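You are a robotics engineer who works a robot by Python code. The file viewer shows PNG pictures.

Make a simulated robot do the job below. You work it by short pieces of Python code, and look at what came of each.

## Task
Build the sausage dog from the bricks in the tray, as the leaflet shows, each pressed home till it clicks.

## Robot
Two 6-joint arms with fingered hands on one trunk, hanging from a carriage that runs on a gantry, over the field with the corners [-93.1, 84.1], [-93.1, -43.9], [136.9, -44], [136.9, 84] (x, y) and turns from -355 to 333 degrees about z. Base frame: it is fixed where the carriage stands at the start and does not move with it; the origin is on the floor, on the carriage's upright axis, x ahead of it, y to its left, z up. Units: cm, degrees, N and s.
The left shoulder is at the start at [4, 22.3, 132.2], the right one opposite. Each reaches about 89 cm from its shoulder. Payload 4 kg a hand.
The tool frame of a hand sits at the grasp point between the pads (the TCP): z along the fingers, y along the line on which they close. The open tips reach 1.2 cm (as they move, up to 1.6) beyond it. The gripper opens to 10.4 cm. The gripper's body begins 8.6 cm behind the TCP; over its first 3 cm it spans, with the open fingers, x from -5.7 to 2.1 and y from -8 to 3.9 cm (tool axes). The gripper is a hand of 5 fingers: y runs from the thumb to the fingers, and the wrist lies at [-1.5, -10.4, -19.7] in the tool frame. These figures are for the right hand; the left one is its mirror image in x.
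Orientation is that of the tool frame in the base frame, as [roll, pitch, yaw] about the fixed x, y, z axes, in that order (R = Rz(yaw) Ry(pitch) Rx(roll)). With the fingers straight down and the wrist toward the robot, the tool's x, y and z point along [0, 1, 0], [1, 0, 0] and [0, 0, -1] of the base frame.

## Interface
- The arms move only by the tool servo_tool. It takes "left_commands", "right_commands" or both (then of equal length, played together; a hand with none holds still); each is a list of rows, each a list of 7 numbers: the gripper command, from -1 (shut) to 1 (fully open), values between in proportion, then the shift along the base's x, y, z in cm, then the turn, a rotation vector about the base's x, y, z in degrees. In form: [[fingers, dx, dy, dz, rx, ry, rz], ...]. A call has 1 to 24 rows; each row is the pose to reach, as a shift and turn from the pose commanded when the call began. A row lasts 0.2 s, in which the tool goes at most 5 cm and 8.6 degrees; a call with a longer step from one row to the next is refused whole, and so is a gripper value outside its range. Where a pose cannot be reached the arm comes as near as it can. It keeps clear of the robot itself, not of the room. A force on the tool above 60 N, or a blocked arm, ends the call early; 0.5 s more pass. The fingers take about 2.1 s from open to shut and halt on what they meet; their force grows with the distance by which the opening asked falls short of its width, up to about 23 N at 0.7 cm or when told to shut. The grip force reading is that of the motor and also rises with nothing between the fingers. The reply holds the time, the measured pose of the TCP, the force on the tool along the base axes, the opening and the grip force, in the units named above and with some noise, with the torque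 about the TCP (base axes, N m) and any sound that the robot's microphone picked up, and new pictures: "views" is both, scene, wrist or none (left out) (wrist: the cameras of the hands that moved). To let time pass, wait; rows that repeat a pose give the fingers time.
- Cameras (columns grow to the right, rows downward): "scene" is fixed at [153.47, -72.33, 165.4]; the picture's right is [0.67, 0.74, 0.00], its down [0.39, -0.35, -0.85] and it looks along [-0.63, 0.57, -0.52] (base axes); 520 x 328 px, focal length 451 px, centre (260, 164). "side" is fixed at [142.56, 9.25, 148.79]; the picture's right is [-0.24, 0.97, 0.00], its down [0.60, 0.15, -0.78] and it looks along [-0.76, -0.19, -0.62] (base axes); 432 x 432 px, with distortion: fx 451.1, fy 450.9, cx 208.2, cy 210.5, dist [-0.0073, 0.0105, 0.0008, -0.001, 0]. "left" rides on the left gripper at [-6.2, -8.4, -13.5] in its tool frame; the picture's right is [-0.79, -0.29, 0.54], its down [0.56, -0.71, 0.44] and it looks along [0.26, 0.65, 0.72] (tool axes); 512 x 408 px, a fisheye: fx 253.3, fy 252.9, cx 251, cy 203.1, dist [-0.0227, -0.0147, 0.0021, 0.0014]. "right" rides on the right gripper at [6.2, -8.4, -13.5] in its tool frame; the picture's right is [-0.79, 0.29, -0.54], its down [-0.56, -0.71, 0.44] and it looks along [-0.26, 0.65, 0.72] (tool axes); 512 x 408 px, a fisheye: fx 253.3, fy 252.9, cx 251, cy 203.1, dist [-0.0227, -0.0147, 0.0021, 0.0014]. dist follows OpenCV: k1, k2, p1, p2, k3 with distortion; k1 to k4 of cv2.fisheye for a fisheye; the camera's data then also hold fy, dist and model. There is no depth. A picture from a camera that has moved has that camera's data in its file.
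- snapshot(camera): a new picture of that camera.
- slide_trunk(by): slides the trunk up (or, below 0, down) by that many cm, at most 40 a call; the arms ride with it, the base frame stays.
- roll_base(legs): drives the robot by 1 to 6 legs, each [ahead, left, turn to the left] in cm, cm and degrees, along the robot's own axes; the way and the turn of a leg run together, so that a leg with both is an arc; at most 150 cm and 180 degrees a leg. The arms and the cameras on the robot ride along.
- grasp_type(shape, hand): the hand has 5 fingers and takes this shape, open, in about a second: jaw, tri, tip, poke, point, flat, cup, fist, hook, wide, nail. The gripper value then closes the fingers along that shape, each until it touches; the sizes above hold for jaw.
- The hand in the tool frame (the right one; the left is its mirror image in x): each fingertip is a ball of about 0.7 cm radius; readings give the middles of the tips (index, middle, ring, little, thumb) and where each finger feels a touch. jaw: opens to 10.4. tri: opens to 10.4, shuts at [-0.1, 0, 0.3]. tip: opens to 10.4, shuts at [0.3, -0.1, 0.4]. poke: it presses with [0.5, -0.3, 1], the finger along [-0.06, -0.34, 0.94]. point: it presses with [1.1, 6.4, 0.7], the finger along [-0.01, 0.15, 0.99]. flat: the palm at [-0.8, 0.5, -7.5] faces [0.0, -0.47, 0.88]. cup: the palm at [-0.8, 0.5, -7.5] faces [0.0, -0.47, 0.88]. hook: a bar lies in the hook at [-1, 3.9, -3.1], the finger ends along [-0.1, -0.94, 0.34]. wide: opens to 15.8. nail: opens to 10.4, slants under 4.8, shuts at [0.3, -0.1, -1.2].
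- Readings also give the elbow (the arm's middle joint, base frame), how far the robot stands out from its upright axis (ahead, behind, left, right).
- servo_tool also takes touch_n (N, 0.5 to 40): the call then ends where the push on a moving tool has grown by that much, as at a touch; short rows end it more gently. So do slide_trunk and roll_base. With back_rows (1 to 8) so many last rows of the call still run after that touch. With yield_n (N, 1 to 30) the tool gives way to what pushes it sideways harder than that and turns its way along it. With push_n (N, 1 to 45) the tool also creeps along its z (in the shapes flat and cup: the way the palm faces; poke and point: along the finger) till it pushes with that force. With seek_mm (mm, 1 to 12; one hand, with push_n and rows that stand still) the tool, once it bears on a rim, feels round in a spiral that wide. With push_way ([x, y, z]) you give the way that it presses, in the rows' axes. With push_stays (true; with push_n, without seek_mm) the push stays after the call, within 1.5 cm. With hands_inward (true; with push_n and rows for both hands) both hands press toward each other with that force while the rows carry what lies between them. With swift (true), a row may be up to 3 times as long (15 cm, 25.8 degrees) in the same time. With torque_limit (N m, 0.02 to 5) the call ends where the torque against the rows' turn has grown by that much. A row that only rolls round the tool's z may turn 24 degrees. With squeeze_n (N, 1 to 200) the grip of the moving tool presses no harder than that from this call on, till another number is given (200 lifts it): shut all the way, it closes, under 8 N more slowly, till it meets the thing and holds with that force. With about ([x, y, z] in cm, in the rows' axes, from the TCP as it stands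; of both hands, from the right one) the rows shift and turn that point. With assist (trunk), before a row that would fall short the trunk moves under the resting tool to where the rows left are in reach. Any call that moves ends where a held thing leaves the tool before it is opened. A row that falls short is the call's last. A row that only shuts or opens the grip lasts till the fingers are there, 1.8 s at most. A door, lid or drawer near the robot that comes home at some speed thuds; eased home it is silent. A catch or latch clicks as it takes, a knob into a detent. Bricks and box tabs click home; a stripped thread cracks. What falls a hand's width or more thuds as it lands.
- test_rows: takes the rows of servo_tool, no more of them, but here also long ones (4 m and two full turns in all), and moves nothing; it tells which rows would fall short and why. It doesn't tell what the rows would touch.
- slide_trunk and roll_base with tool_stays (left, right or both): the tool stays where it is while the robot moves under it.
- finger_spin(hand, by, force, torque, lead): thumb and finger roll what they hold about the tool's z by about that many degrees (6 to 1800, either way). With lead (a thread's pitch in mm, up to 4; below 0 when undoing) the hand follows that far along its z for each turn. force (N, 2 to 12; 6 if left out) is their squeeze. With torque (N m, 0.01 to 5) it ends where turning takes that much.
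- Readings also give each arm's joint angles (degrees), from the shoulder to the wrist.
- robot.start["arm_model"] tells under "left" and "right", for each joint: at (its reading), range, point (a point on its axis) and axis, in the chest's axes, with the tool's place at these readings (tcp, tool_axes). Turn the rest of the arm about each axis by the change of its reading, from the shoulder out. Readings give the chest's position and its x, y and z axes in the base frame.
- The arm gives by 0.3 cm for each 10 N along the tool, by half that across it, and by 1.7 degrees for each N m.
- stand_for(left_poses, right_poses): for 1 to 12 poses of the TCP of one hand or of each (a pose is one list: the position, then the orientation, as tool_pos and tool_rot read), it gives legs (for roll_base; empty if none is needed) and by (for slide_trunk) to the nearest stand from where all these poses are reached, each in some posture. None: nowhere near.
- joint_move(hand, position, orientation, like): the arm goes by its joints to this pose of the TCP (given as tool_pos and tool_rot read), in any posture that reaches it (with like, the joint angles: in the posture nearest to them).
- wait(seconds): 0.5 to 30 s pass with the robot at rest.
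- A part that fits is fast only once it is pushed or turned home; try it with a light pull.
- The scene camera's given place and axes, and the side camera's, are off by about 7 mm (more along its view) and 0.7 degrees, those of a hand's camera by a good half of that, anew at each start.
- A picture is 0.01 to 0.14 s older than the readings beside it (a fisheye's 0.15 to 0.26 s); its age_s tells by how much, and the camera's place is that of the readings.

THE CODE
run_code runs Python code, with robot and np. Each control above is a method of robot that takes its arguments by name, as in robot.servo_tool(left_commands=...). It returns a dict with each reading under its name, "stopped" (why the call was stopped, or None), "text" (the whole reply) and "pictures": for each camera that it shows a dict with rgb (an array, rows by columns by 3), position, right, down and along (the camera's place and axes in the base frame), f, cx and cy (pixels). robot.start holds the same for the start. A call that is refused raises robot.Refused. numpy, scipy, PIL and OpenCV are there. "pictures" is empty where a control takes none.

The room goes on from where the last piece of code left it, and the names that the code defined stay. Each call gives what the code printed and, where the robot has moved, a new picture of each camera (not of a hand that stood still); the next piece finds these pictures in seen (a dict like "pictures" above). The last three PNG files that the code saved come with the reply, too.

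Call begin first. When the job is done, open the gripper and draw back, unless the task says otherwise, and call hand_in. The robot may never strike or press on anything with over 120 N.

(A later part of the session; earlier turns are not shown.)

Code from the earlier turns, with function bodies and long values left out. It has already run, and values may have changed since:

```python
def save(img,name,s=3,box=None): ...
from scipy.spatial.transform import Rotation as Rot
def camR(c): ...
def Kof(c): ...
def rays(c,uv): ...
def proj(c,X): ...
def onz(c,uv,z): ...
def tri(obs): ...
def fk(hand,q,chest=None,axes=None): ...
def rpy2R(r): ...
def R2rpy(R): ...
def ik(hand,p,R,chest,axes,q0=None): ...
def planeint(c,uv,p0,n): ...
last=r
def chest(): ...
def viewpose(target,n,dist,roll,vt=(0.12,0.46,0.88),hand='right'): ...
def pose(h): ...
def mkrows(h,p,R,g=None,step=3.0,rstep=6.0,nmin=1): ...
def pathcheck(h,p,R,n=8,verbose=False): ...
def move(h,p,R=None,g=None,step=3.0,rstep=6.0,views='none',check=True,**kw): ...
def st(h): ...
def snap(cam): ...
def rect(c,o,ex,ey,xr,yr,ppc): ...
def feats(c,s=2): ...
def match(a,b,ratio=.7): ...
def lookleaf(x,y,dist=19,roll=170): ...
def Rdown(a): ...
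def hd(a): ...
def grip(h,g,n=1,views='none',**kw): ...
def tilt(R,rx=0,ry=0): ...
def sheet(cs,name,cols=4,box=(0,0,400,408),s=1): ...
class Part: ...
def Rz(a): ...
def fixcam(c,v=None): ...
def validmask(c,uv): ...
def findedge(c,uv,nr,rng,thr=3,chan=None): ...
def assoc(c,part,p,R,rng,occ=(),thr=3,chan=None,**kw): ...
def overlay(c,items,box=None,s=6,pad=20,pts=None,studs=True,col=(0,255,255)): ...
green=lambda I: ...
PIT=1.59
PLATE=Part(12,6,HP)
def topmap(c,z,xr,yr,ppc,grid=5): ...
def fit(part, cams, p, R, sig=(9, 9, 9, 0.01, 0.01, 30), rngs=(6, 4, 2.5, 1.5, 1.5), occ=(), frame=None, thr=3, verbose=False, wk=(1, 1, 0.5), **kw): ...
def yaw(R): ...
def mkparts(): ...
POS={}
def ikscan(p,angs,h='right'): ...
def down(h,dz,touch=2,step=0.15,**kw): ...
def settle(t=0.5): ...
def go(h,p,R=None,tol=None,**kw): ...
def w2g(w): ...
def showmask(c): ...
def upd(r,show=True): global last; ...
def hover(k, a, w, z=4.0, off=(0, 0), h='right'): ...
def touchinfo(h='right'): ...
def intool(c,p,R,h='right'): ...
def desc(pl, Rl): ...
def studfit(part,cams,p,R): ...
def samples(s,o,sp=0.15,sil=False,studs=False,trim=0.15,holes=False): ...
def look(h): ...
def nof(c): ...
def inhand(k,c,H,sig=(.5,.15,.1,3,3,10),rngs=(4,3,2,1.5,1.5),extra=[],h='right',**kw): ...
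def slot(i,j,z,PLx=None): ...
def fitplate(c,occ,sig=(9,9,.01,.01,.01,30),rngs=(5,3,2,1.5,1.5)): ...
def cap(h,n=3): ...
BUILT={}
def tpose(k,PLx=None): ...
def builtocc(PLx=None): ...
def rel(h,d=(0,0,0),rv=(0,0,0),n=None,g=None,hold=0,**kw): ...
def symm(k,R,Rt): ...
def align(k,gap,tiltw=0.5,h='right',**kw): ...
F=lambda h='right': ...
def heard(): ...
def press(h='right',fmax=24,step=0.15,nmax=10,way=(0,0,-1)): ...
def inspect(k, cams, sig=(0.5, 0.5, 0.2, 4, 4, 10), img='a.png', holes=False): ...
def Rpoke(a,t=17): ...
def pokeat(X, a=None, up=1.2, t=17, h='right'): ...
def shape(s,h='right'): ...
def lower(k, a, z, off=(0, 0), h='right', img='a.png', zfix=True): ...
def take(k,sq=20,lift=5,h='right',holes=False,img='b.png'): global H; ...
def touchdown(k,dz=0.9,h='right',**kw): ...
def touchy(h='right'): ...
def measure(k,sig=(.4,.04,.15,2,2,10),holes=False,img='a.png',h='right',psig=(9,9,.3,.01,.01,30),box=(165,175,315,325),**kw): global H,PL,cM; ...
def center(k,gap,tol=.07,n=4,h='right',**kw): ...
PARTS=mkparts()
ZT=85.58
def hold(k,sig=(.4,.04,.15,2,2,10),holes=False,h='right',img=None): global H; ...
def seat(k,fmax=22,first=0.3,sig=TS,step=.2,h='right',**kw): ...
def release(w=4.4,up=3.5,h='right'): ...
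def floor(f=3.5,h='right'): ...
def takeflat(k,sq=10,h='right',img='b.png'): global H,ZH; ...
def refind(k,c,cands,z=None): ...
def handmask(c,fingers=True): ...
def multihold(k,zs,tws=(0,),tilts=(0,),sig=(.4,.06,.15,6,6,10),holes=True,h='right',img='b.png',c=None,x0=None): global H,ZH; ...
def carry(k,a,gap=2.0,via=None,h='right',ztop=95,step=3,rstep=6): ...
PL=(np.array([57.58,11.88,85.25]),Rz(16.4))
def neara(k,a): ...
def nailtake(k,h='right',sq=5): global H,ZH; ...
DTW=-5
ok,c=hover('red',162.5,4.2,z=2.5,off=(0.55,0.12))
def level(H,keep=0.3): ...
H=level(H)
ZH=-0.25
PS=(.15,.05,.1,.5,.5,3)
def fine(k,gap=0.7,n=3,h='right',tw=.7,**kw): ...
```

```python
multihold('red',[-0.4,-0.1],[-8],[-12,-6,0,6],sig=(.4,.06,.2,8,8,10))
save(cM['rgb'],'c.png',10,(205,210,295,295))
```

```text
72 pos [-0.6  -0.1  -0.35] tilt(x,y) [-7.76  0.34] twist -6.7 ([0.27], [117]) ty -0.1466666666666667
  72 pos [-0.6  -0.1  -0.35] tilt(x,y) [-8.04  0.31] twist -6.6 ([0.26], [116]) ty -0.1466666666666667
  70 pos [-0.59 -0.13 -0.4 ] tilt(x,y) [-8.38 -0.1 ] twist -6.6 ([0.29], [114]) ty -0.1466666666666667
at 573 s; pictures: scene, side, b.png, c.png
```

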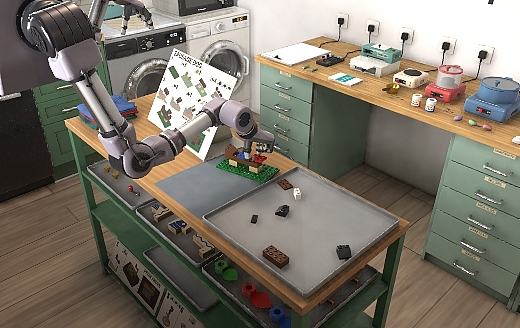

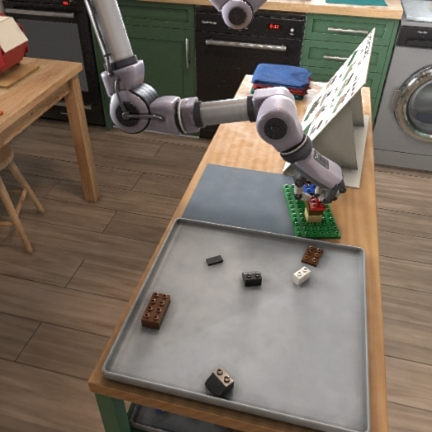

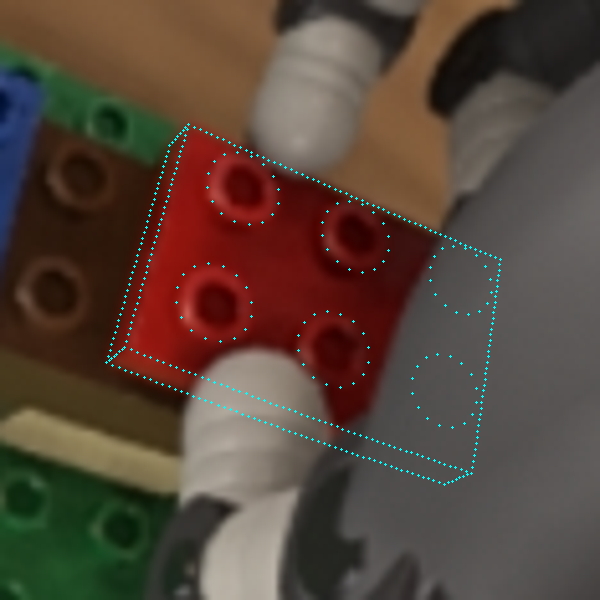

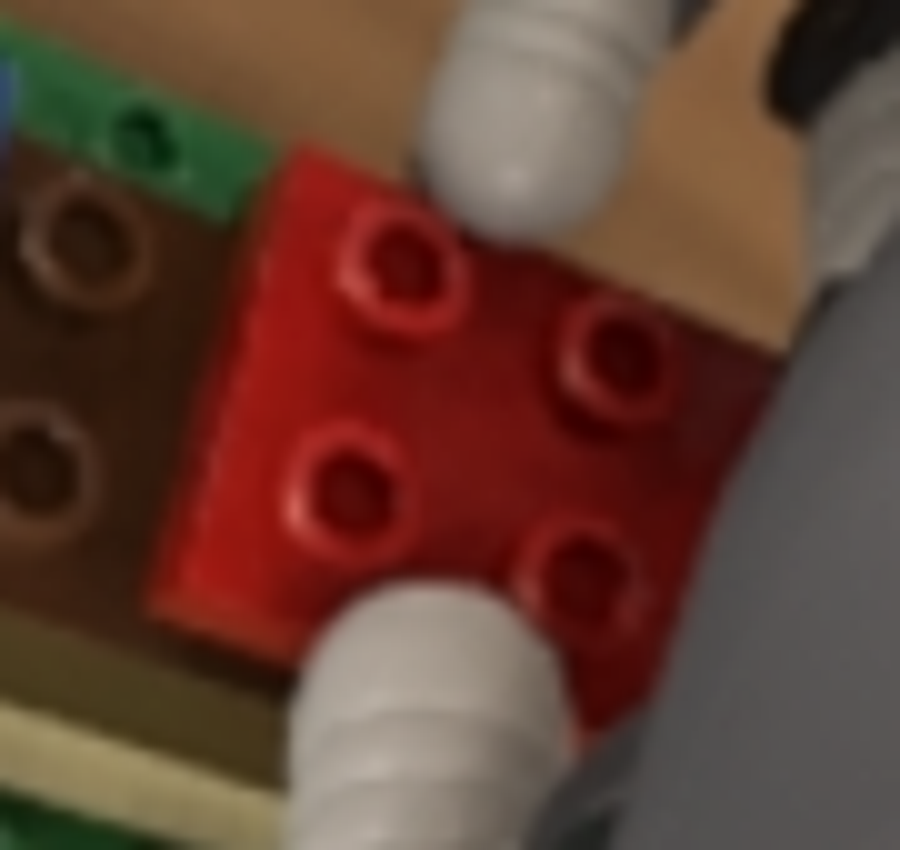

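```python
REF={'red':(-PIT/2,0),'head':(-PIT/2,0),'ear1':(-PIT/2,0),'ear2':(-PIT/2,0)}
def measure(k,sig=(.4,.04,.15,2,2,10),holes=False,img='a.png',h='right',psig=(9,9,.3,.01,.01,30),box=(165,175,315,325),keep=False,**kw):
    global H,PL,cM
    c=look(h); cM=c; ty=touchy(h); H0=(np.array([H[0][0],ty if ty is not None else H[0][1],ZH]),H[1])
    q,Q=c[h+'_pose']; p,R=fit(PARTS[k],[nof(c)],q+Q@H0[0],Q@H0[1],sig=sig,frame=Q,rngs=(3,2,1.5,1.5),holes=holes,**kw)
    Hn=intool(c,p,R,h); s1='hand '+desc(*Hn)+' ty %.2f med %s n %s'%(ty if ty is not None else 9,fit.med,fit.n)
    if not keep: H=Hn
    occ=[(PARTS[k],p,R)]+builtocc()
    PLc=fit(PLATE,[c],*PL,sig=psig,occ=occ,sil=True,sp=0.25,chan=green,rngs=(5,3,2,1.5,1.5))
    tp,tR=tpose(k,PLc); R=symm(k,R,tR); r=np.array([*REF.get(k,(0,0)),0])
    d=tp+tR@r-p-R@r; rv=np.degrees(Rot.from_matrix(tR@R.T).as_rotvec())
    print(s1,'| plate',PLc[0]-PL[0],round(yaw(PLc[1]),1),fit.med,'\n   TO GO',d@PLc[1],'turn',rv@PLc[1])
    if img: save(overlay(c,[(PARTS[k],p,R),(PLATE,*PLc)]+builtocc(PLc),box=box,s=800/(box[2]-box[0]),studs=False),img,1)
    measure.PL=PLc
    return d,rv,p+R@r-c[h+'_pose'][0]
H=level(H,0.7); ZH=-0.3; PS=(.15,.05,.1,2,2,3)
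rel('right',(0,0,.3))
fine('red',gap=0.9,sig=PS,holes=True,tw=.6,keep=True); _=center('red',0.6,sig=PS,holes=True,keep=True)
```

```text
hand pos [-0.58 -0.14 -0.37] tilt(x,y) [-7.62  0.86] twist -7.4 ty -0.17 med [0.3] n [121] | plate [-0.02  0.04  0.03] 16.5 [0.13] 
   TO GO [-0.2  -0.06 -0.86] turn [0.19 7.44 3.83]
hand pos [-0.59 -0.21 -0.41] tilt(x,y) [-7.9  1.3] twist -7.1 ty -0.26 med [0.33] n [120] | plate [-0.03 -0.01 -0.01] 16.2 [0.14] 
   TO GO [ 0.04  0.04 -0.91] turn [-0.56  3.08  0.51]
hand pos [-0.6 -0.2 -0.4] tilt(x,y) [-7.95  1.51] twist -7.3 ty -0.24 med [0.33] n [120] | plate [-0.03 -0.01 -0.01] 16.3 [0.13] 
   TO GO [ 0.03  0.03 -0.9 ] turn [-0.76  3.17  0.36]
hand pos [-0.57 -0.16 -0.41] tilt(x,y) [-7.94 -0.42] twist -7.4 ty -0.22 med [0.32] n [116] | plate [-0.03 -0.01 -0.01] 16.3 [0.16] 
   TO GO [ 0.05  0.   -0.91] turn [1.15 2.9  0.23]
hand pos [-0.57 -0.14 -0.38] tilt(x,y) [-7.77 -0.47] twist -7.7 ty -0.19 med [0.3] n [117] | plate [0.01 0.08 0.14] 16.4 [0.18] 
   TO GO [ 0.06 -0.01 -0.5 ] turn [ 1.13  2.74 -0.02]
at 579 s; pictures: scene, right, side, a.png
```

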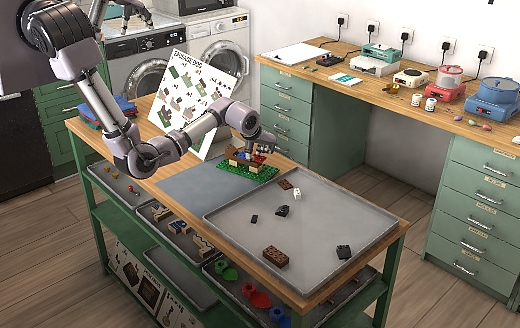

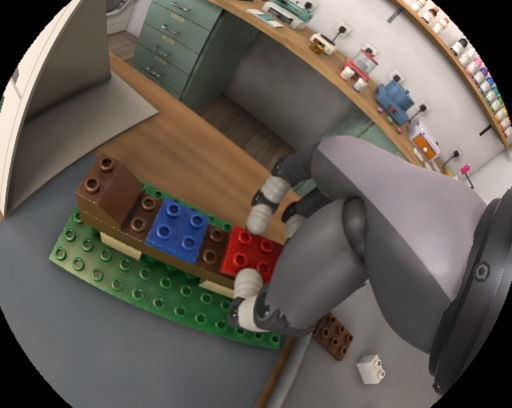

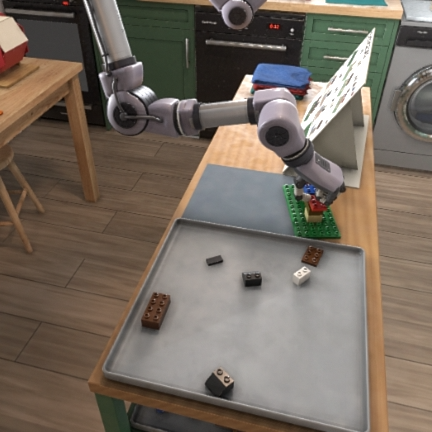

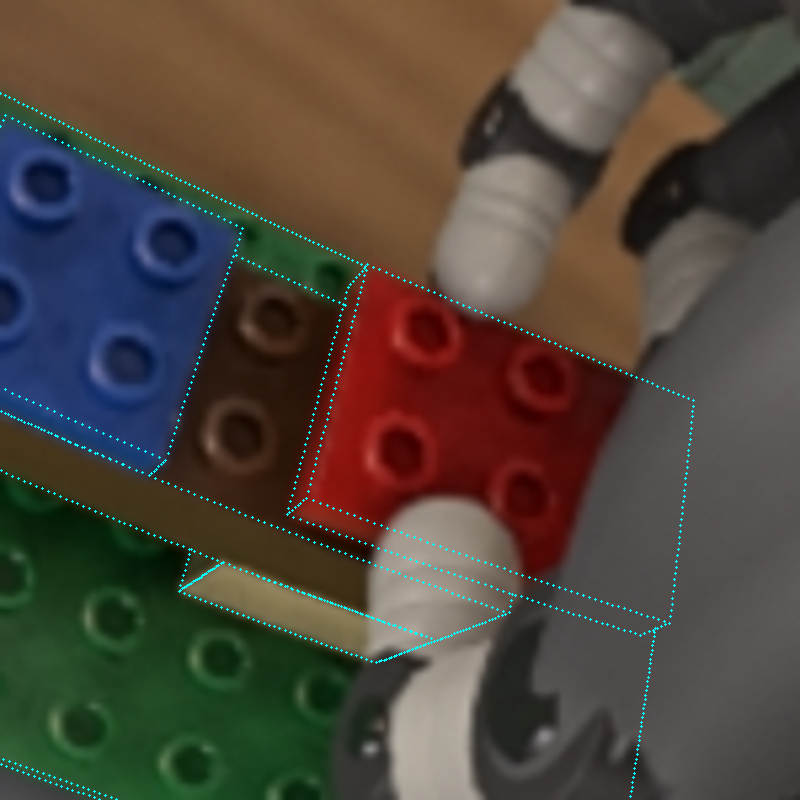

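```python
def nailseat(k,sq=9,fmax=15,h='right',**kw):
    for i in range(4):
        rel(h,[0,0,-0.15],n=2,hold=2); F(h)
        if last[h+'_mean force'][2]>1.5: break
    d,rv,ab=measure(k,h=h,keep=True,**kw)
    if np.linalg.norm(d[:2])>.15: print('not centred'); return False
    grip(h,-1,2,squeeze_n=sq); ck=False
    for i in range(7):
        rel(h,[0,0,-0.18],n=2,hold=2); ck=heard(); F(h); print('      ',last.get(h+'_touch'))
        if ck or last.get('stopped') or last[h+'_mean force'][2]>fmax: break
    measure(k,h=h,keep=True,**kw); return ck
rel('right',PL[1]@[0.04,0,0])
print(nailseat('red',sig=(.15,.05,.2,4,4,3),holes=True))
```

```text
t 579.9 pos [60.82, 13.26, 89.84] rot [-179.7, -4.8, -171.3] F [0.1, -0.6, 1.8] T [0.0, 0.01, 0.01] w 2.35 gf 4.8
hand pos [-0.58 -0.15 -0.42] tilt(x,y) [-8.23 -1.38] twist -7.2 ty -0.18 med [0.26] n [115] | plate [ 0.05 -0.07  0.01] 16.4 [0.11] 
   TO GO [-0.06 -0.08 -0.46] turn [2.22 3.12 0.54]
   t 581.9 pos [60.77, 13.16, 89.73] rot [-179.7, -4.9, -171.2] F [1.0, 0.0, 3.9] T [-0.06, 0.0, 0.01] w 2.49 gf 9.1
       [[0.35, 1.35, -0.55], None, None, None, [-0.02, -1.7, -0.62]]
   t 582.8 pos [60.77, 13.16, 89.71] rot [-179.7, -4.9, -171.2] F [1.5, -1.8, 5.7] T [-0.06, 0.0, 0.02] w 2.51 gf 9.3
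       [[0.26, 1.38, -0.58], None, None, None, [0.01, -1.7, -0.63]]
   t 583.7 pos [60.78, 13.26, 89.71] rot [-179.9, -4.9, -171.3] F [-0.3, -2.3, 10.0] T [-0.05, -0.03, 0.01] w 2.62 gf 9.3
       [[0.29, 1.44, -0.59], None, None, None, [-0.03, -1.74, -0.7]]
   t 584.6 pos [60.8, 13.26, 89.66] rot [179.9, -4.8, -171.3] F [-0.6, -3.3, 13.3] T [-0.07, 0.0, 0.02] w 2.71 gf 9.4
       [[0.39, 1.48, -0.71], None, None, None, [0.06, -1.68, -0.68]]
   t 585.5 pos [61.02, 13.11, 89.67] rot [-180.0, -4.9, -171.2] F [-1.2, -5.5, 16.6] T [-0.07, 0.01, 0.01] w 2.75 gf 8.6
       [[0.43, 1.43, -0.7], None, None, None, [0.02, -1.74, -0.85]]
hand pos [-0.56 -0.08 -0.58] tilt(x,y) [-7.24 -1.09] twist -7.3 ty -0.12 med [0.22] n [117] | plate [0.06 0.09 0.14] 16.4 [0.17] 
   TO GO [-0.06 -0.15 -0.38] turn [1.38 2.33 0.35]
False
at 586 s; pictures: scene, right, side, a.png
```

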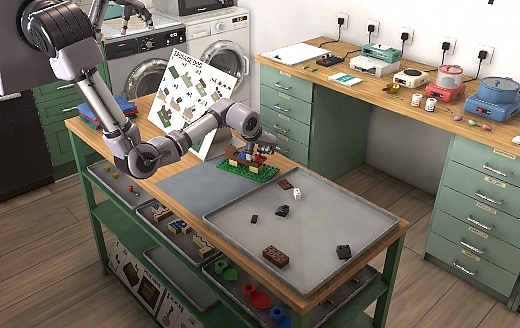

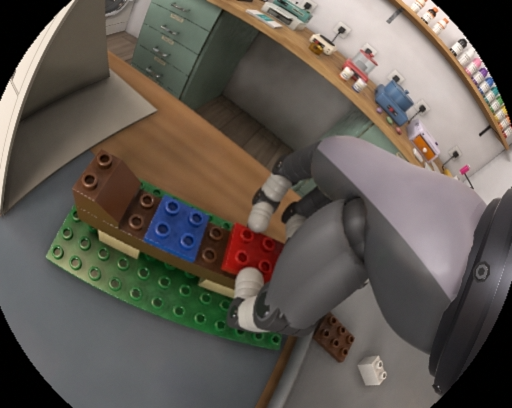

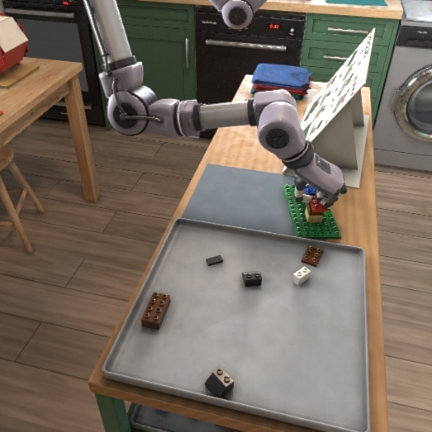

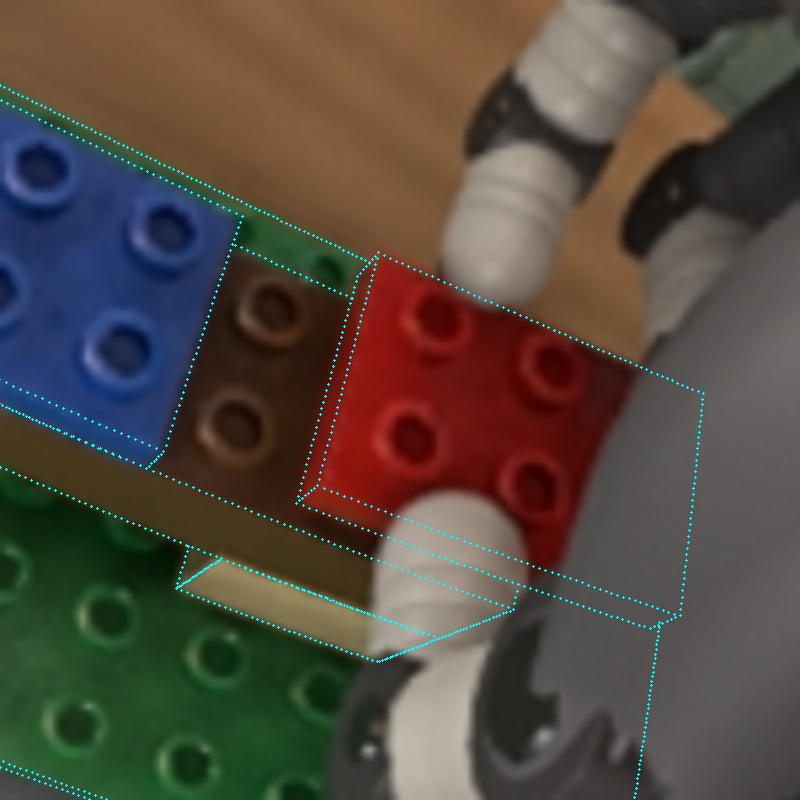

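```python
for i in range(6):
    if last['right_ft_force'][2]<1.5: break
    rel('right',(0,0,0.25),n=2,hold=1)
grip('right',-1,2,squeeze_n=5); rel('right',(0,0,0.2),n=2,hold=1); F(); touchinfo()
ZH=-0.35
d,rv,ab=measure('red',sig=(.15,.05,.2,4,4,3),holes=True,keep=True)
```

```text
t 590.4 pos [60.9, 13.03, 90.12] rot [-179.6, -5.0, -171.2] F [0.6, -0.4, 0.5] T [0.01, -0.02, -0.01] w 2.47 gf 5.3
  tips [[0.79, 1.76, -1.07], [-0.92, -0.29, -5.8], [-2.7, -0.38, -6.41], [-4.31, -0.67, -6.97], [0.15, -2.2, -1.34]] touch [[0.47, 1.41, -0.59], None, None, None, [0.0, -1.67, -0.61]]
hand pos [-0.59 -0.13 -0.46] tilt(x,y) [-10.53   0.27] twist -6.6 ty -0.15 med [0.37] n [118] | plate [-0.03  0.16  0.12] 16.4 [0.17] 
   TO GO [-0.01  0.03 -0.74] turn [0.74 5.63 1.11]
at 591 s; pictures: scene, right, side, a.png
```

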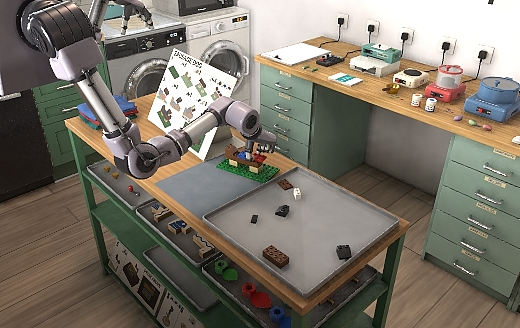

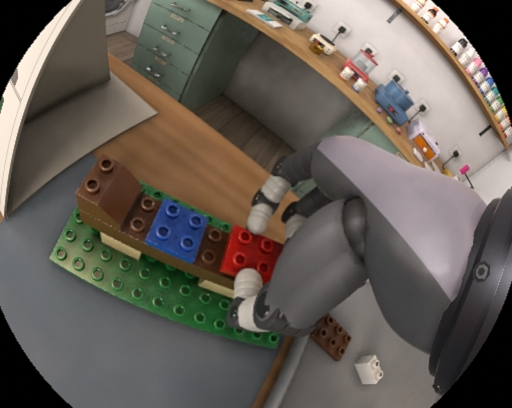

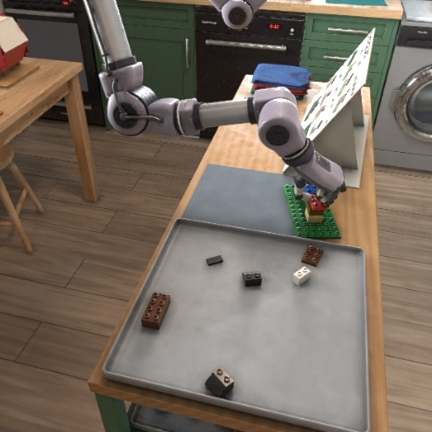

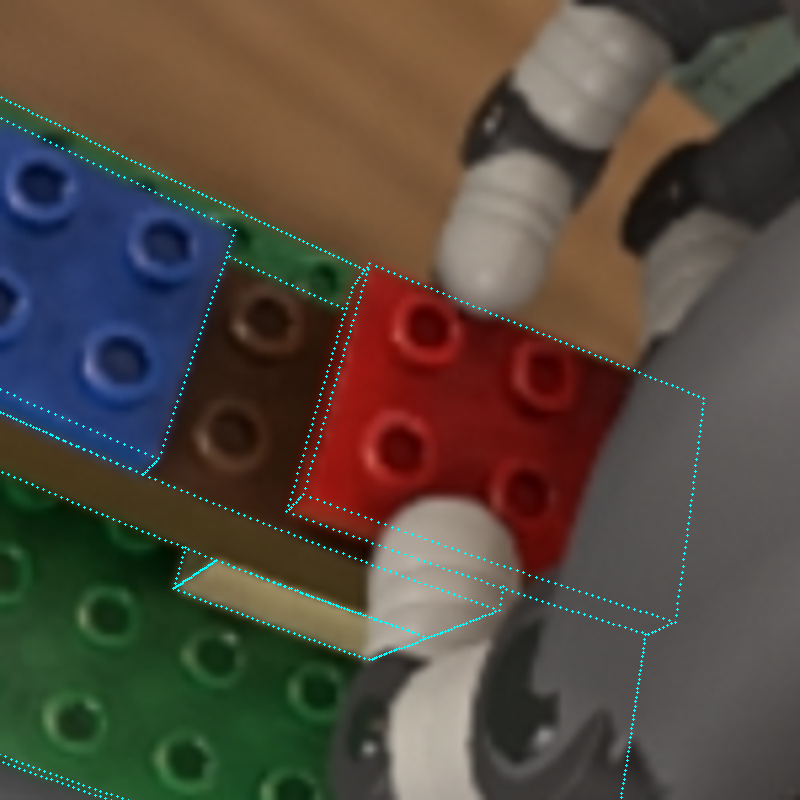

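```python
rel('right',PL[1]@[-0.07,-0.08,0.1],PL[1]@[0,2,0.8],about=[float(x) for x in ab])
for i in range(3):
    d,rv,ab=measure('red',sig=(.15,.05,.2,4,4,3),holes=True,keep=True); dp=d@PL[1]
    err=dp[:2]-[0.05,0.09]
    if np.linalg.norm(err)<.05 and dp[2]>-.7: break
    rel('right',PL[1]@[err[0]*.8,err[1]*.8,min(0,dp[2]+.6)])
for i in range(4):
    rel('right',[0,0,-0.15],n=2,hold=2); F()
    if last['right_mean force'][2]>1.5: break
d,rv,ab=measure('red',sig=(.15,.05,.2,4,4,3),holes=True,keep=True)
```

```text
hand pos [-0.58 -0.12 -0.44] tilt(x,y) [-10.45   0.6 ] twist -6.7 ty -0.13 med [0.42] n [120] | plate [0.08 0.08 0.01] 16.4 [0.14] 
   TO GO [ 0.07  0.12 -0.87] turn [0.54 3.66 0.09]
hand pos [-0.58 -0.12 -0.45] tilt(x,y) [-10.24   0.5 ] twist -7.0 ty -0.13 med [0.44] n [120] | plate [0.08 0.18 0.09] 16.4 [0.14] 
   TO GO [ 0.14  0.02 -0.62] turn [ 0.74  3.53 -0.13]
hand pos [-0.58 -0.15 -0.49] tilt(x,y) [-11.14  -0.09] twist -6.8 ty -0.17 med [0.41] n [118] | plate [0.09 0.04 0.05] 16.4 [0.15] 
   TO GO [ 0.04  0.24 -0.52] turn [1.32 4.36 0.07]
   t 595.7 pos [60.83, 13.13, 89.74] rot [-179.3, -6.8, -170.5] F [-1.0, 0.2, 1.1] T [-0.04, 0.0, -0.04] w 2.4 gf 4.7
   t 596.6 pos [60.9, 13.1, 89.7] rot [-179.3, -6.8, -170.5] F [0.8, -0.1, 3.4] T [-0.02, 0.02, -0.08] w 2.41 gf 4.6
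hand pos [-0.56 -0.12 -0.47] tilt(x,y) [-9.44 -0.85] twist -6.4 ty -0.15 med [0.34] n [117] | plate [0.05 0.09 0.06] 16.7 [0.16] 
   TO GO [-0.01  0.06 -0.33] turn [1.78 2.49 0.8 ]
at 597 s; pictures: scene, right, side, a.png
```

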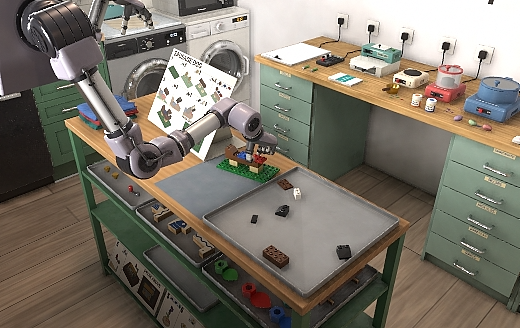

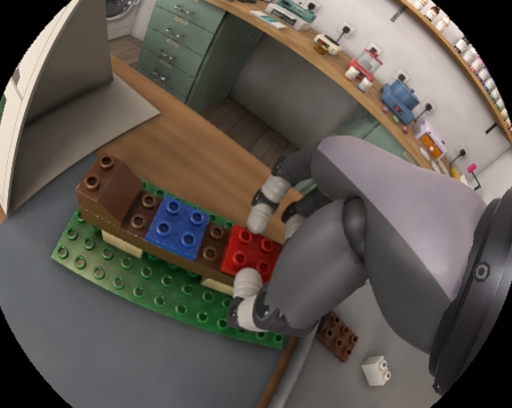

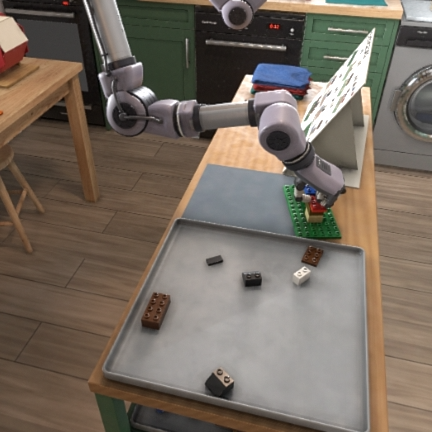

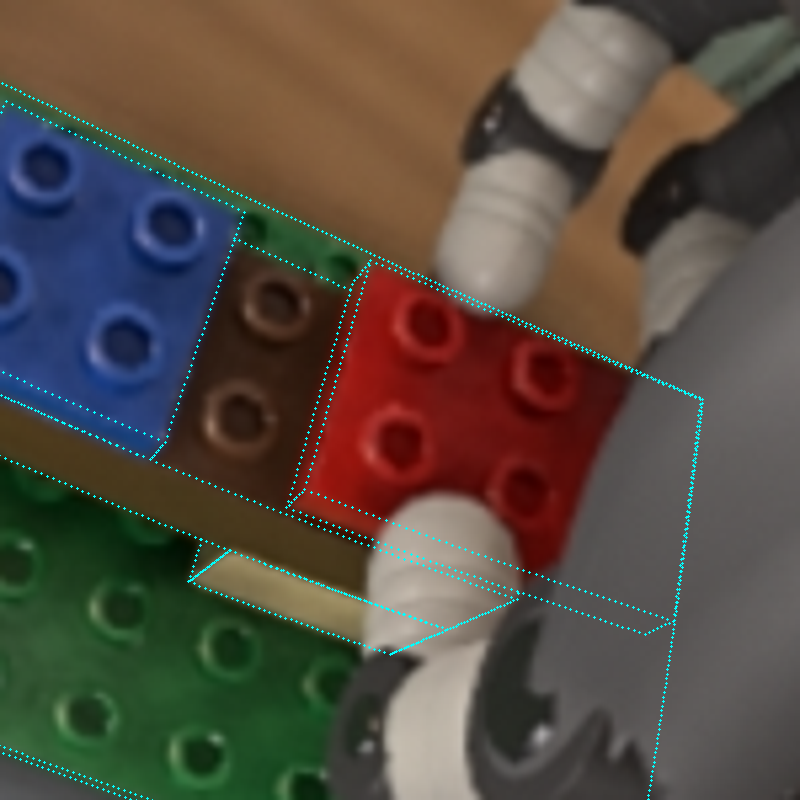

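```python
def nailpress(k,sq=9,fmax=15,h='right',n=7,**kw):
    grip(h,-1,2,squeeze_n=sq); ck=False
    for i in range(n):
        rel(h,[0,0,-0.18],n=2,hold=2); ck=heard(); F(h); print('      ',last.get(h+'_touch'))
        if ck or last.get('stopped') or last[h+'_mean force'][2]>fmax: break
    measure(k,h=h,keep=True,**kw); return ck
print(nailpress('red',sig=(.15,.05,.2,4,4,3),holes=True))
```

```text
t 598.6 pos [60.9, 13.1, 89.67] rot [-179.4, -6.8, -170.6] F [-0.4, -0.2, 5.5] T [0.0, 0.04, -0.08] w 2.49 gf 8.9
       [[0.44, 1.36, -0.5], None, None, None, [-0.33, -1.64, -0.6]]
   t 599.5 pos [60.88, 13.09, 89.52] rot [-179.4, -6.8, -170.6] F [0.7, -1.9, 9.0] T [0.03, 0.0, -0.09] w 2.51 gf 9.3
       [[0.46, 1.36, -0.54], None, None, None, [-0.27, -1.72, -0.62]]
   t 600.4 pos [61.05, 13.12, 89.45] rot [-179.5, -6.8, -170.6] F [0.2, -2.3, 9.5] T [-0.06, 0.03, -0.08] w 2.52 gf 9.7
       [[0.4, 1.39, -0.55], None, None, None, [-0.19, -1.71, -0.72]]
   t 601.3 pos [61.05, 13.12, 89.41] rot [-179.5, -6.9, -170.6] F [0.3, -1.6, 10.3] T [0.01, 0.01, -0.06] w 2.52 gf 9.1
       [[0.42, 1.45, -0.66], None, None, None, [-0.21, -1.62, -0.75]]
  >> 602.2 heard: click
   t 602.2 pos [60.95, 13.05, 89.32] rot [-179.6, -6.9, -170.5] F [-1.0, -3.2, 11.4] T [0.02, -0.01, -0.06] w 2.52 gf 8.9
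       [[0.46, 1.37, -0.61], None, None, None, [-0.11, -1.74, -0.74]]
hand pos [-0.56 -0.12 -0.48] tilt(x,y) [-8.01 -1.56] twist -6.8 ty -0.14 med [0.29] n [106] | plate [-0.09  0.18 -0.44] 16.9 [0.16] 
   TO GO [-0.2   0.12 -0.51] turn [2.13 1.05 0.57]
True
at 603 s; pictures: scene, right, side, a.png
```

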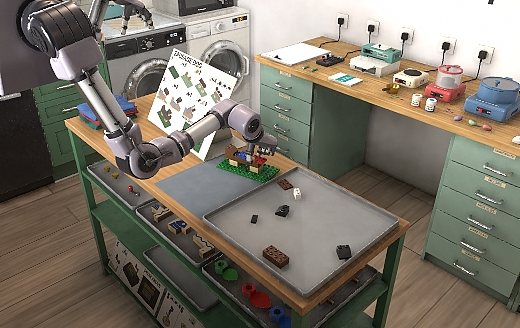

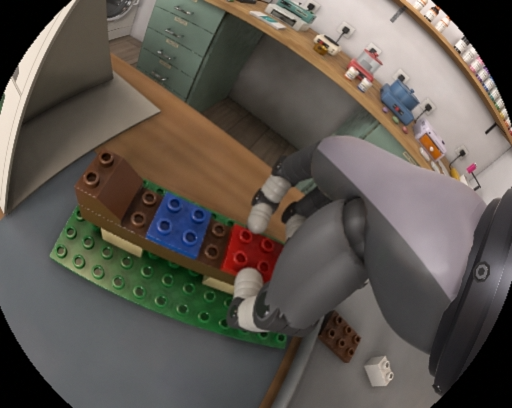

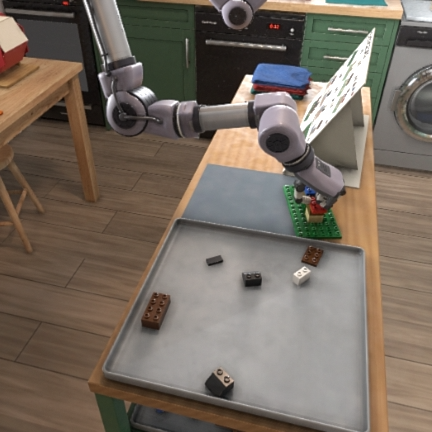

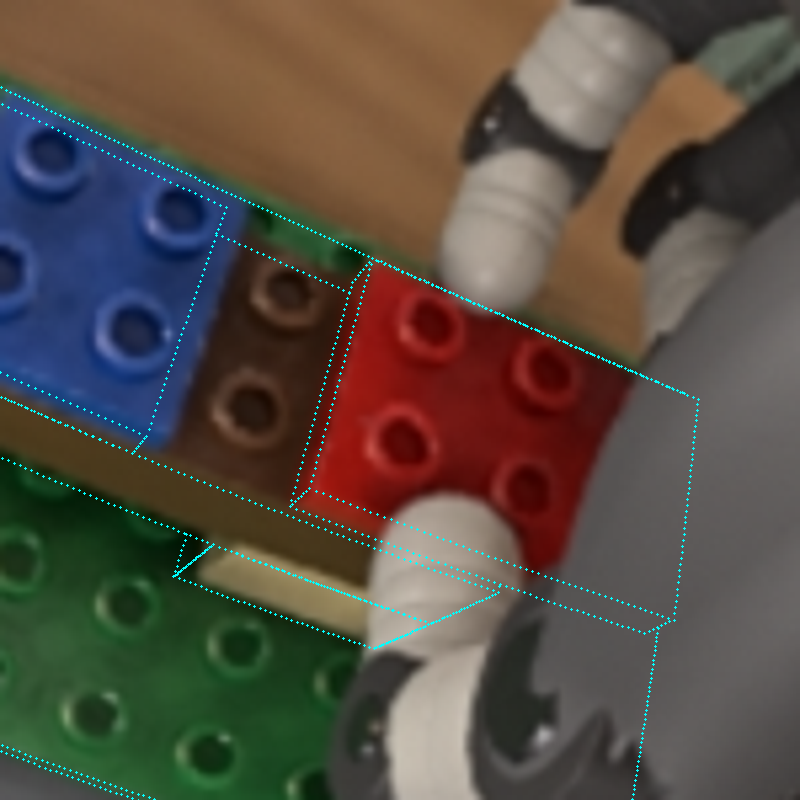

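```python
def fitasm(c,occ=(),sig=(9,9,.3,.01,.01,30),rngs=(5,3,2,1.5,1.5),skip=(),PL0=None):
    p0,R0=PL if PL0 is None else PL0; sig=np.array(sig,float); v=np.zeros(6); I=(np.zeros(3),np.eye(3))
    items=[('plate',PLATE,*I)]+[(k,PARTS[k],*tpose(k,I)) for k in BUILT]
    def ps(v): return p0+v[:3],Rot.from_rotvec(np.radians(v[3:])).as_matrix()@R0
    for ri,rng in enumerate(rngs):
        p,R=ps(v); W=[(pt,p+R@lp,R@lR) for _,pt,lp,lR in items]; Xs=[];U=[];N=[];Wt=[]
        for m,(k,pt,lp,lR) in enumerate(items):
            if k in skip: continue
            oc=[w for n,w in enumerate(W) if n!=m and n>0]+list(occ)
            if m==0:
                As=[(assoc(c,pt,*W[m][1:],rng,occ=oc,sil=True,sp=.25,chan=green),1)]
                if rng<=2:
                    a=assoc(c,pt,*W[m][1:],min(rng,1.5),occ=oc,sil=True,sp=9,holes=True); ok=a[4]==2; As.append((tuple(x[ok] for x in a),.15))
            else: As=[(assoc(c,pt,*W[m][1:],rng,occ=oc,sp=.25,thr=5),.7)]
            for a,w in As:
                if len(a[0]): Xs.append(a[0]@lR.T+lp);U.append(a[1]);N.append(a[2]);Wt.append(w*np.minimum(a[3]/12,1))
        Xs,U,N,w0=np.vstack(Xs),np.vstack(U),np.vstack(N),np.concatenate(Wt)
        def raw(v):
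            q,Q=ps(v); return ((proj(c,Xs@Q.T+q)-U)*N).sum(1)
        for it in range(4):
            r=raw(v); kk=max(.35,rng*.3); w=w0/(1+(r/kk)**2)
            J=np.array([(raw(v+d*1e-4)-r)/1e-4 for d in np.eye(6)]).T
            Hs=J.T@(J*w[:,None])+np.diag(1/sig**2); v=v-np.linalg.solve(Hs,J.T@(w*r)+v/sig**2)
    fit.med=[round(float(np.median(np.abs(raw(v)))),2)]; fit.n=[len(Xs)]
    return ps(v)
def fitplate(c,occ,sig=(9,9,.3,.01,.01,30),rngs=(5,3,2,1.5,1.5),skip=()):
    pp,PR=fitasm(c,(),sig,rngs,skip); print('plate',pp,round(yaw(PR),2),fit.med,fit.n,'moved',pp-PL[0]); return pp,PR
def measure(k,sig=(.4,.04,.15,2,2,10),holes=False,img='a.png',h='right',psig=(9,9,.3,.01,.01,30),box=(165,175,315,325),keep=False,**kw):
    global H,PL,cM
    c=look(h); cM=c; ty=touchy(h); H0=(np.array([H[0][0],ty if ty is not None else H[0][1],ZH]),H[1])
    q,Q=c[h+'_pose']; p,R=fit(PARTS[k],[nof(c)],q+Q@H0[0],Q@H0[1],sig=sig,frame=Q,rngs=(3,2,1.5,1.5),holes=holes,**kw)
    Hn=intool(c,p,R,h); s1='hand '+desc(*Hn)+' ty %.2f med %s n %s'%(ty if ty is not None else 9,fit.med,fit.n)
    if not keep: H=Hn
    PLc=fitasm(c,[(PARTS[k],p,R)],psig)
    tp,tR=tpose(k,PLc); R=symm(k,R,tR); r=np.array([*REF.get(k,(0,0)),0])
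    d=tp+tR@r-p-R@r; rv=np.degrees(Rot.from_matrix(tR@R.T).as_rotvec())
    print(s1,'| plate',PLc[0]-PL[0],round(yaw(PLc[1]),1),fit.med,'\n   TO GO',d@PLc[1],'turn',rv@PLc[1])
    if img: save(overlay(c,[(PARTS[k],p,R),(PLATE,*PLc)]+builtocc(PLc),box=box,s=800/(box[2]-box[0]),studs=False),img,1)
    measure.PL=PLc
    return d,rv,p+R@r-c[h+'_pose'][0]
_=measure('red',sig=(.15,.05,.2,4,4,3),holes=True,keep=True,img=None)
release(w=4.2,up=4.5)
PL=(measure.PL[0]*[1,1,0]+[0,0,85.25],measure.PL[1])
go('right',slot(12,4,9),Rdown(110)); ca=look('right')
_=inspect('red',[ca],img='b.png',holes=True); BUILT['red']=1
p,R=POS['head']; print(p,yaw(R),ikscan(p+[0,0,1.8],[91]),ikscan(p+[0,0,6],[91]))
```

```text
hand pos [-0.55 -0.14 -0.51] tilt(x,y) [-8.35 -1.38] twist -6.5 ty -0.17 med [0.24] n [107] | plate [0.11 0.18 0.07] 16.8 [0.33] 
   TO GO [-0.01  0.07 -0.03] turn [1.99 1.42 0.85]
   t 604.8 pos [60.74, 13.1, 89.43] rot [-179.3, -6.8, -170.6] F [0.3, 0.1, 0.2] T [0.05, 0.07, -0.05] w 2.42 gf 8.7
   t 606.6 pos [60.78, 13.11, 89.42] rot [-179.3, -6.7, -170.3] F [0.0, 0.0, -0.4] T [0.02, 0.02, 0.03] w 4.14 gf 0.0
plate [57.68 11.93 85.22] 17.44 [0.24] [1009] moved [-0.01 -0.13 -0.03]
red off seat [ 0.02 -0.03  0.07] turn [ 1.45 -0.09  0.27] [0.28] [199] [0.02 0.03 0.07 1.33 1.56 0.57]
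[ 95.04 -11.88  85.45] 1.1730464676356283  91:9  91:-
at 611 s; pictures: scene, right, side, b.png
```

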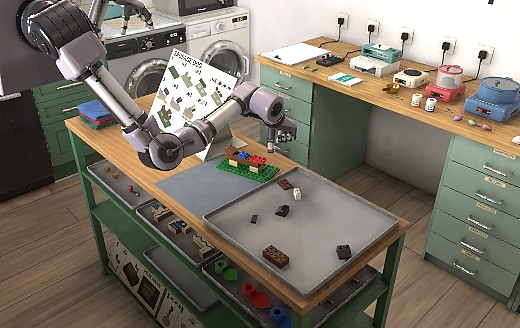

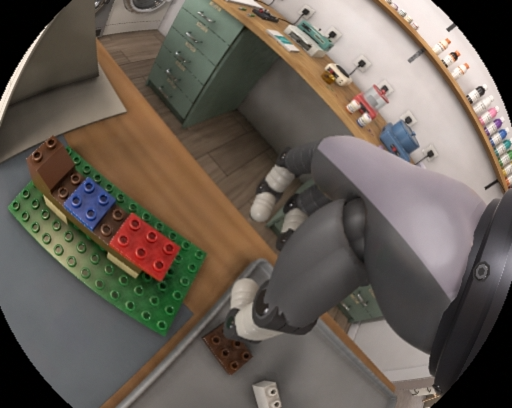

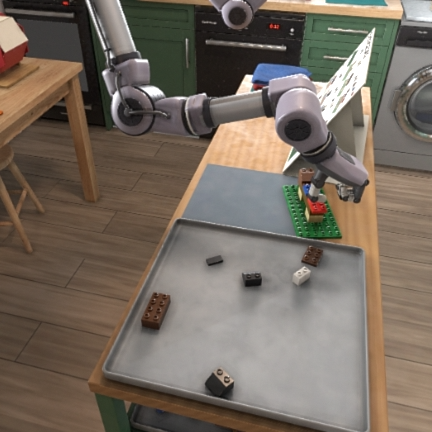

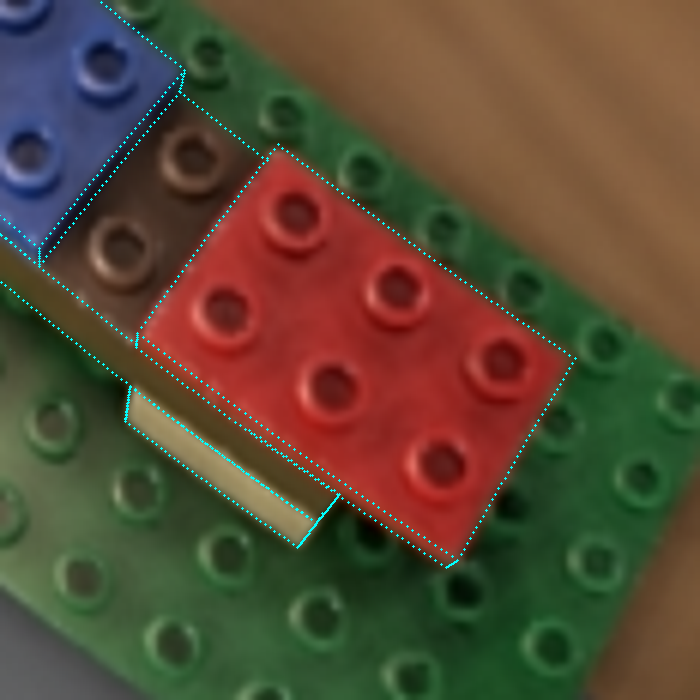

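```python
PL=(np.array([57.68,11.95,85.25]),Rz(17.4)); DTW=0
go('right',(78,4,98),Rdown(80)); shape('tri')
upd(robot.slide_trunk(by=4)); settle()
go('right',(92,-6,95),Rdown(20))
ok,c=hover('head',1,8.0,z=5,off=(0.05,0))
if ok:
    H=lower('head',1,1.7,off=(0.05,0))
    grip('right',-1,2,squeeze_n=6); grip('right',-1,2,squeeze_n=10); F(); touchinfo()
    rel('right',(0,0,1.0),n=3); F(); touchinfo()
    rel('right',(-3,9,0),n=10); F()
    rel('right',(0,0,-1.3),n=12,touch_n=2.5); F()
    grip('right',w2g(8.0),2); rel('right',(0,0,4),n=6)
    c=look('right'); refind('head',c,[(92.1,-2.9,1)]); save(overlay(c,[(PARTS['head'],*POS['head'])],s=600,pad=30),'b.png',1)
```

```text
head [ 95.01 -11.87  85.58] 1.1 [0.13] [199] moved [-0.02  0.01  0.13] -0.0
  head [ 95.01 -11.88  85.58] 1.1 [0.13] [197]
  head [ 94.83 -12.03  85.58] 1.2 [0.11] [190]
   t 629.0 pos [95.08, -11.77, 87.27] rot [-179.7, -0.2, 90.9] F [-0.1, -0.1, -0.4] T [-0.01, 0.0, -0.02] w 8.16 gf 0.1
before closing pos [-0.09  0.06  1.76] tilt(x,y) [-0.21  0.31] twist -0.4 [0.14] [148]
   t 631.5 pos [95.08, -11.78, 87.27] rot [-179.7, -0.2, 90.9] F [0.7, 0.1, 0.2] T [0.02, 0.03, 0.01] w 5.78 gf 10.5
  tips [[0.87, 3.41, 0.43], [-1.0, 3.4, 0.37], [-2.71, -0.61, -6.52], [-4.16, -0.91, -6.87], [0.04, -3.97, 0.32]] touch [[0.87, 2.92, 0.41], [-1.02, 2.94, 0.34], None, None, [0.04, -3.41, 0.28]]
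   t 632.6 pos [94.88, -11.64, 88.29] rot [-179.7, -0.2, 90.9] F [-0.4, 1.1, 0.0] T [0.0, -0.03, 0.03] w 5.82 gf 10.1
  tips [[0.87, 3.41, 0.43], [-1.0, 3.4, 0.37], [-2.75, -0.49, -6.6], [-4.29, -0.78, -7.03], [0.04, -3.97, 0.32]] touch [[0.95, 2.87, 0.33], [-1.01, 2.85, 0.36], None, None, [-0.03, -3.46, 0.28]]
   t 635.0 pos [92.11, -2.8, 88.04] rot [-179.7, -0.1, 90.9] F [-0.4, -0.4, 1.4] T [-0.03, -0.02, -0.02] w 5.78 gf 10.2
  >> 638.0 stopped in row 12 (right hand): the force on the tool changed by as much as was asked; the commanded pose now lies on the row's line, as far along as the tool got
   t 638.0 pos [91.99, -2.87, 86.89] rot [-179.7, -0.2, 90.9] F [-0.4, -0.4, 1.6] T [-0.02, 0.03, -0.01] w 5.78 gf 10.0
head [91.89 -2.83 85.58] 0.7461720823527587 ([0.15], [205])
at 642 s; pictures: scene, right, left, side, a.png, b.png
```

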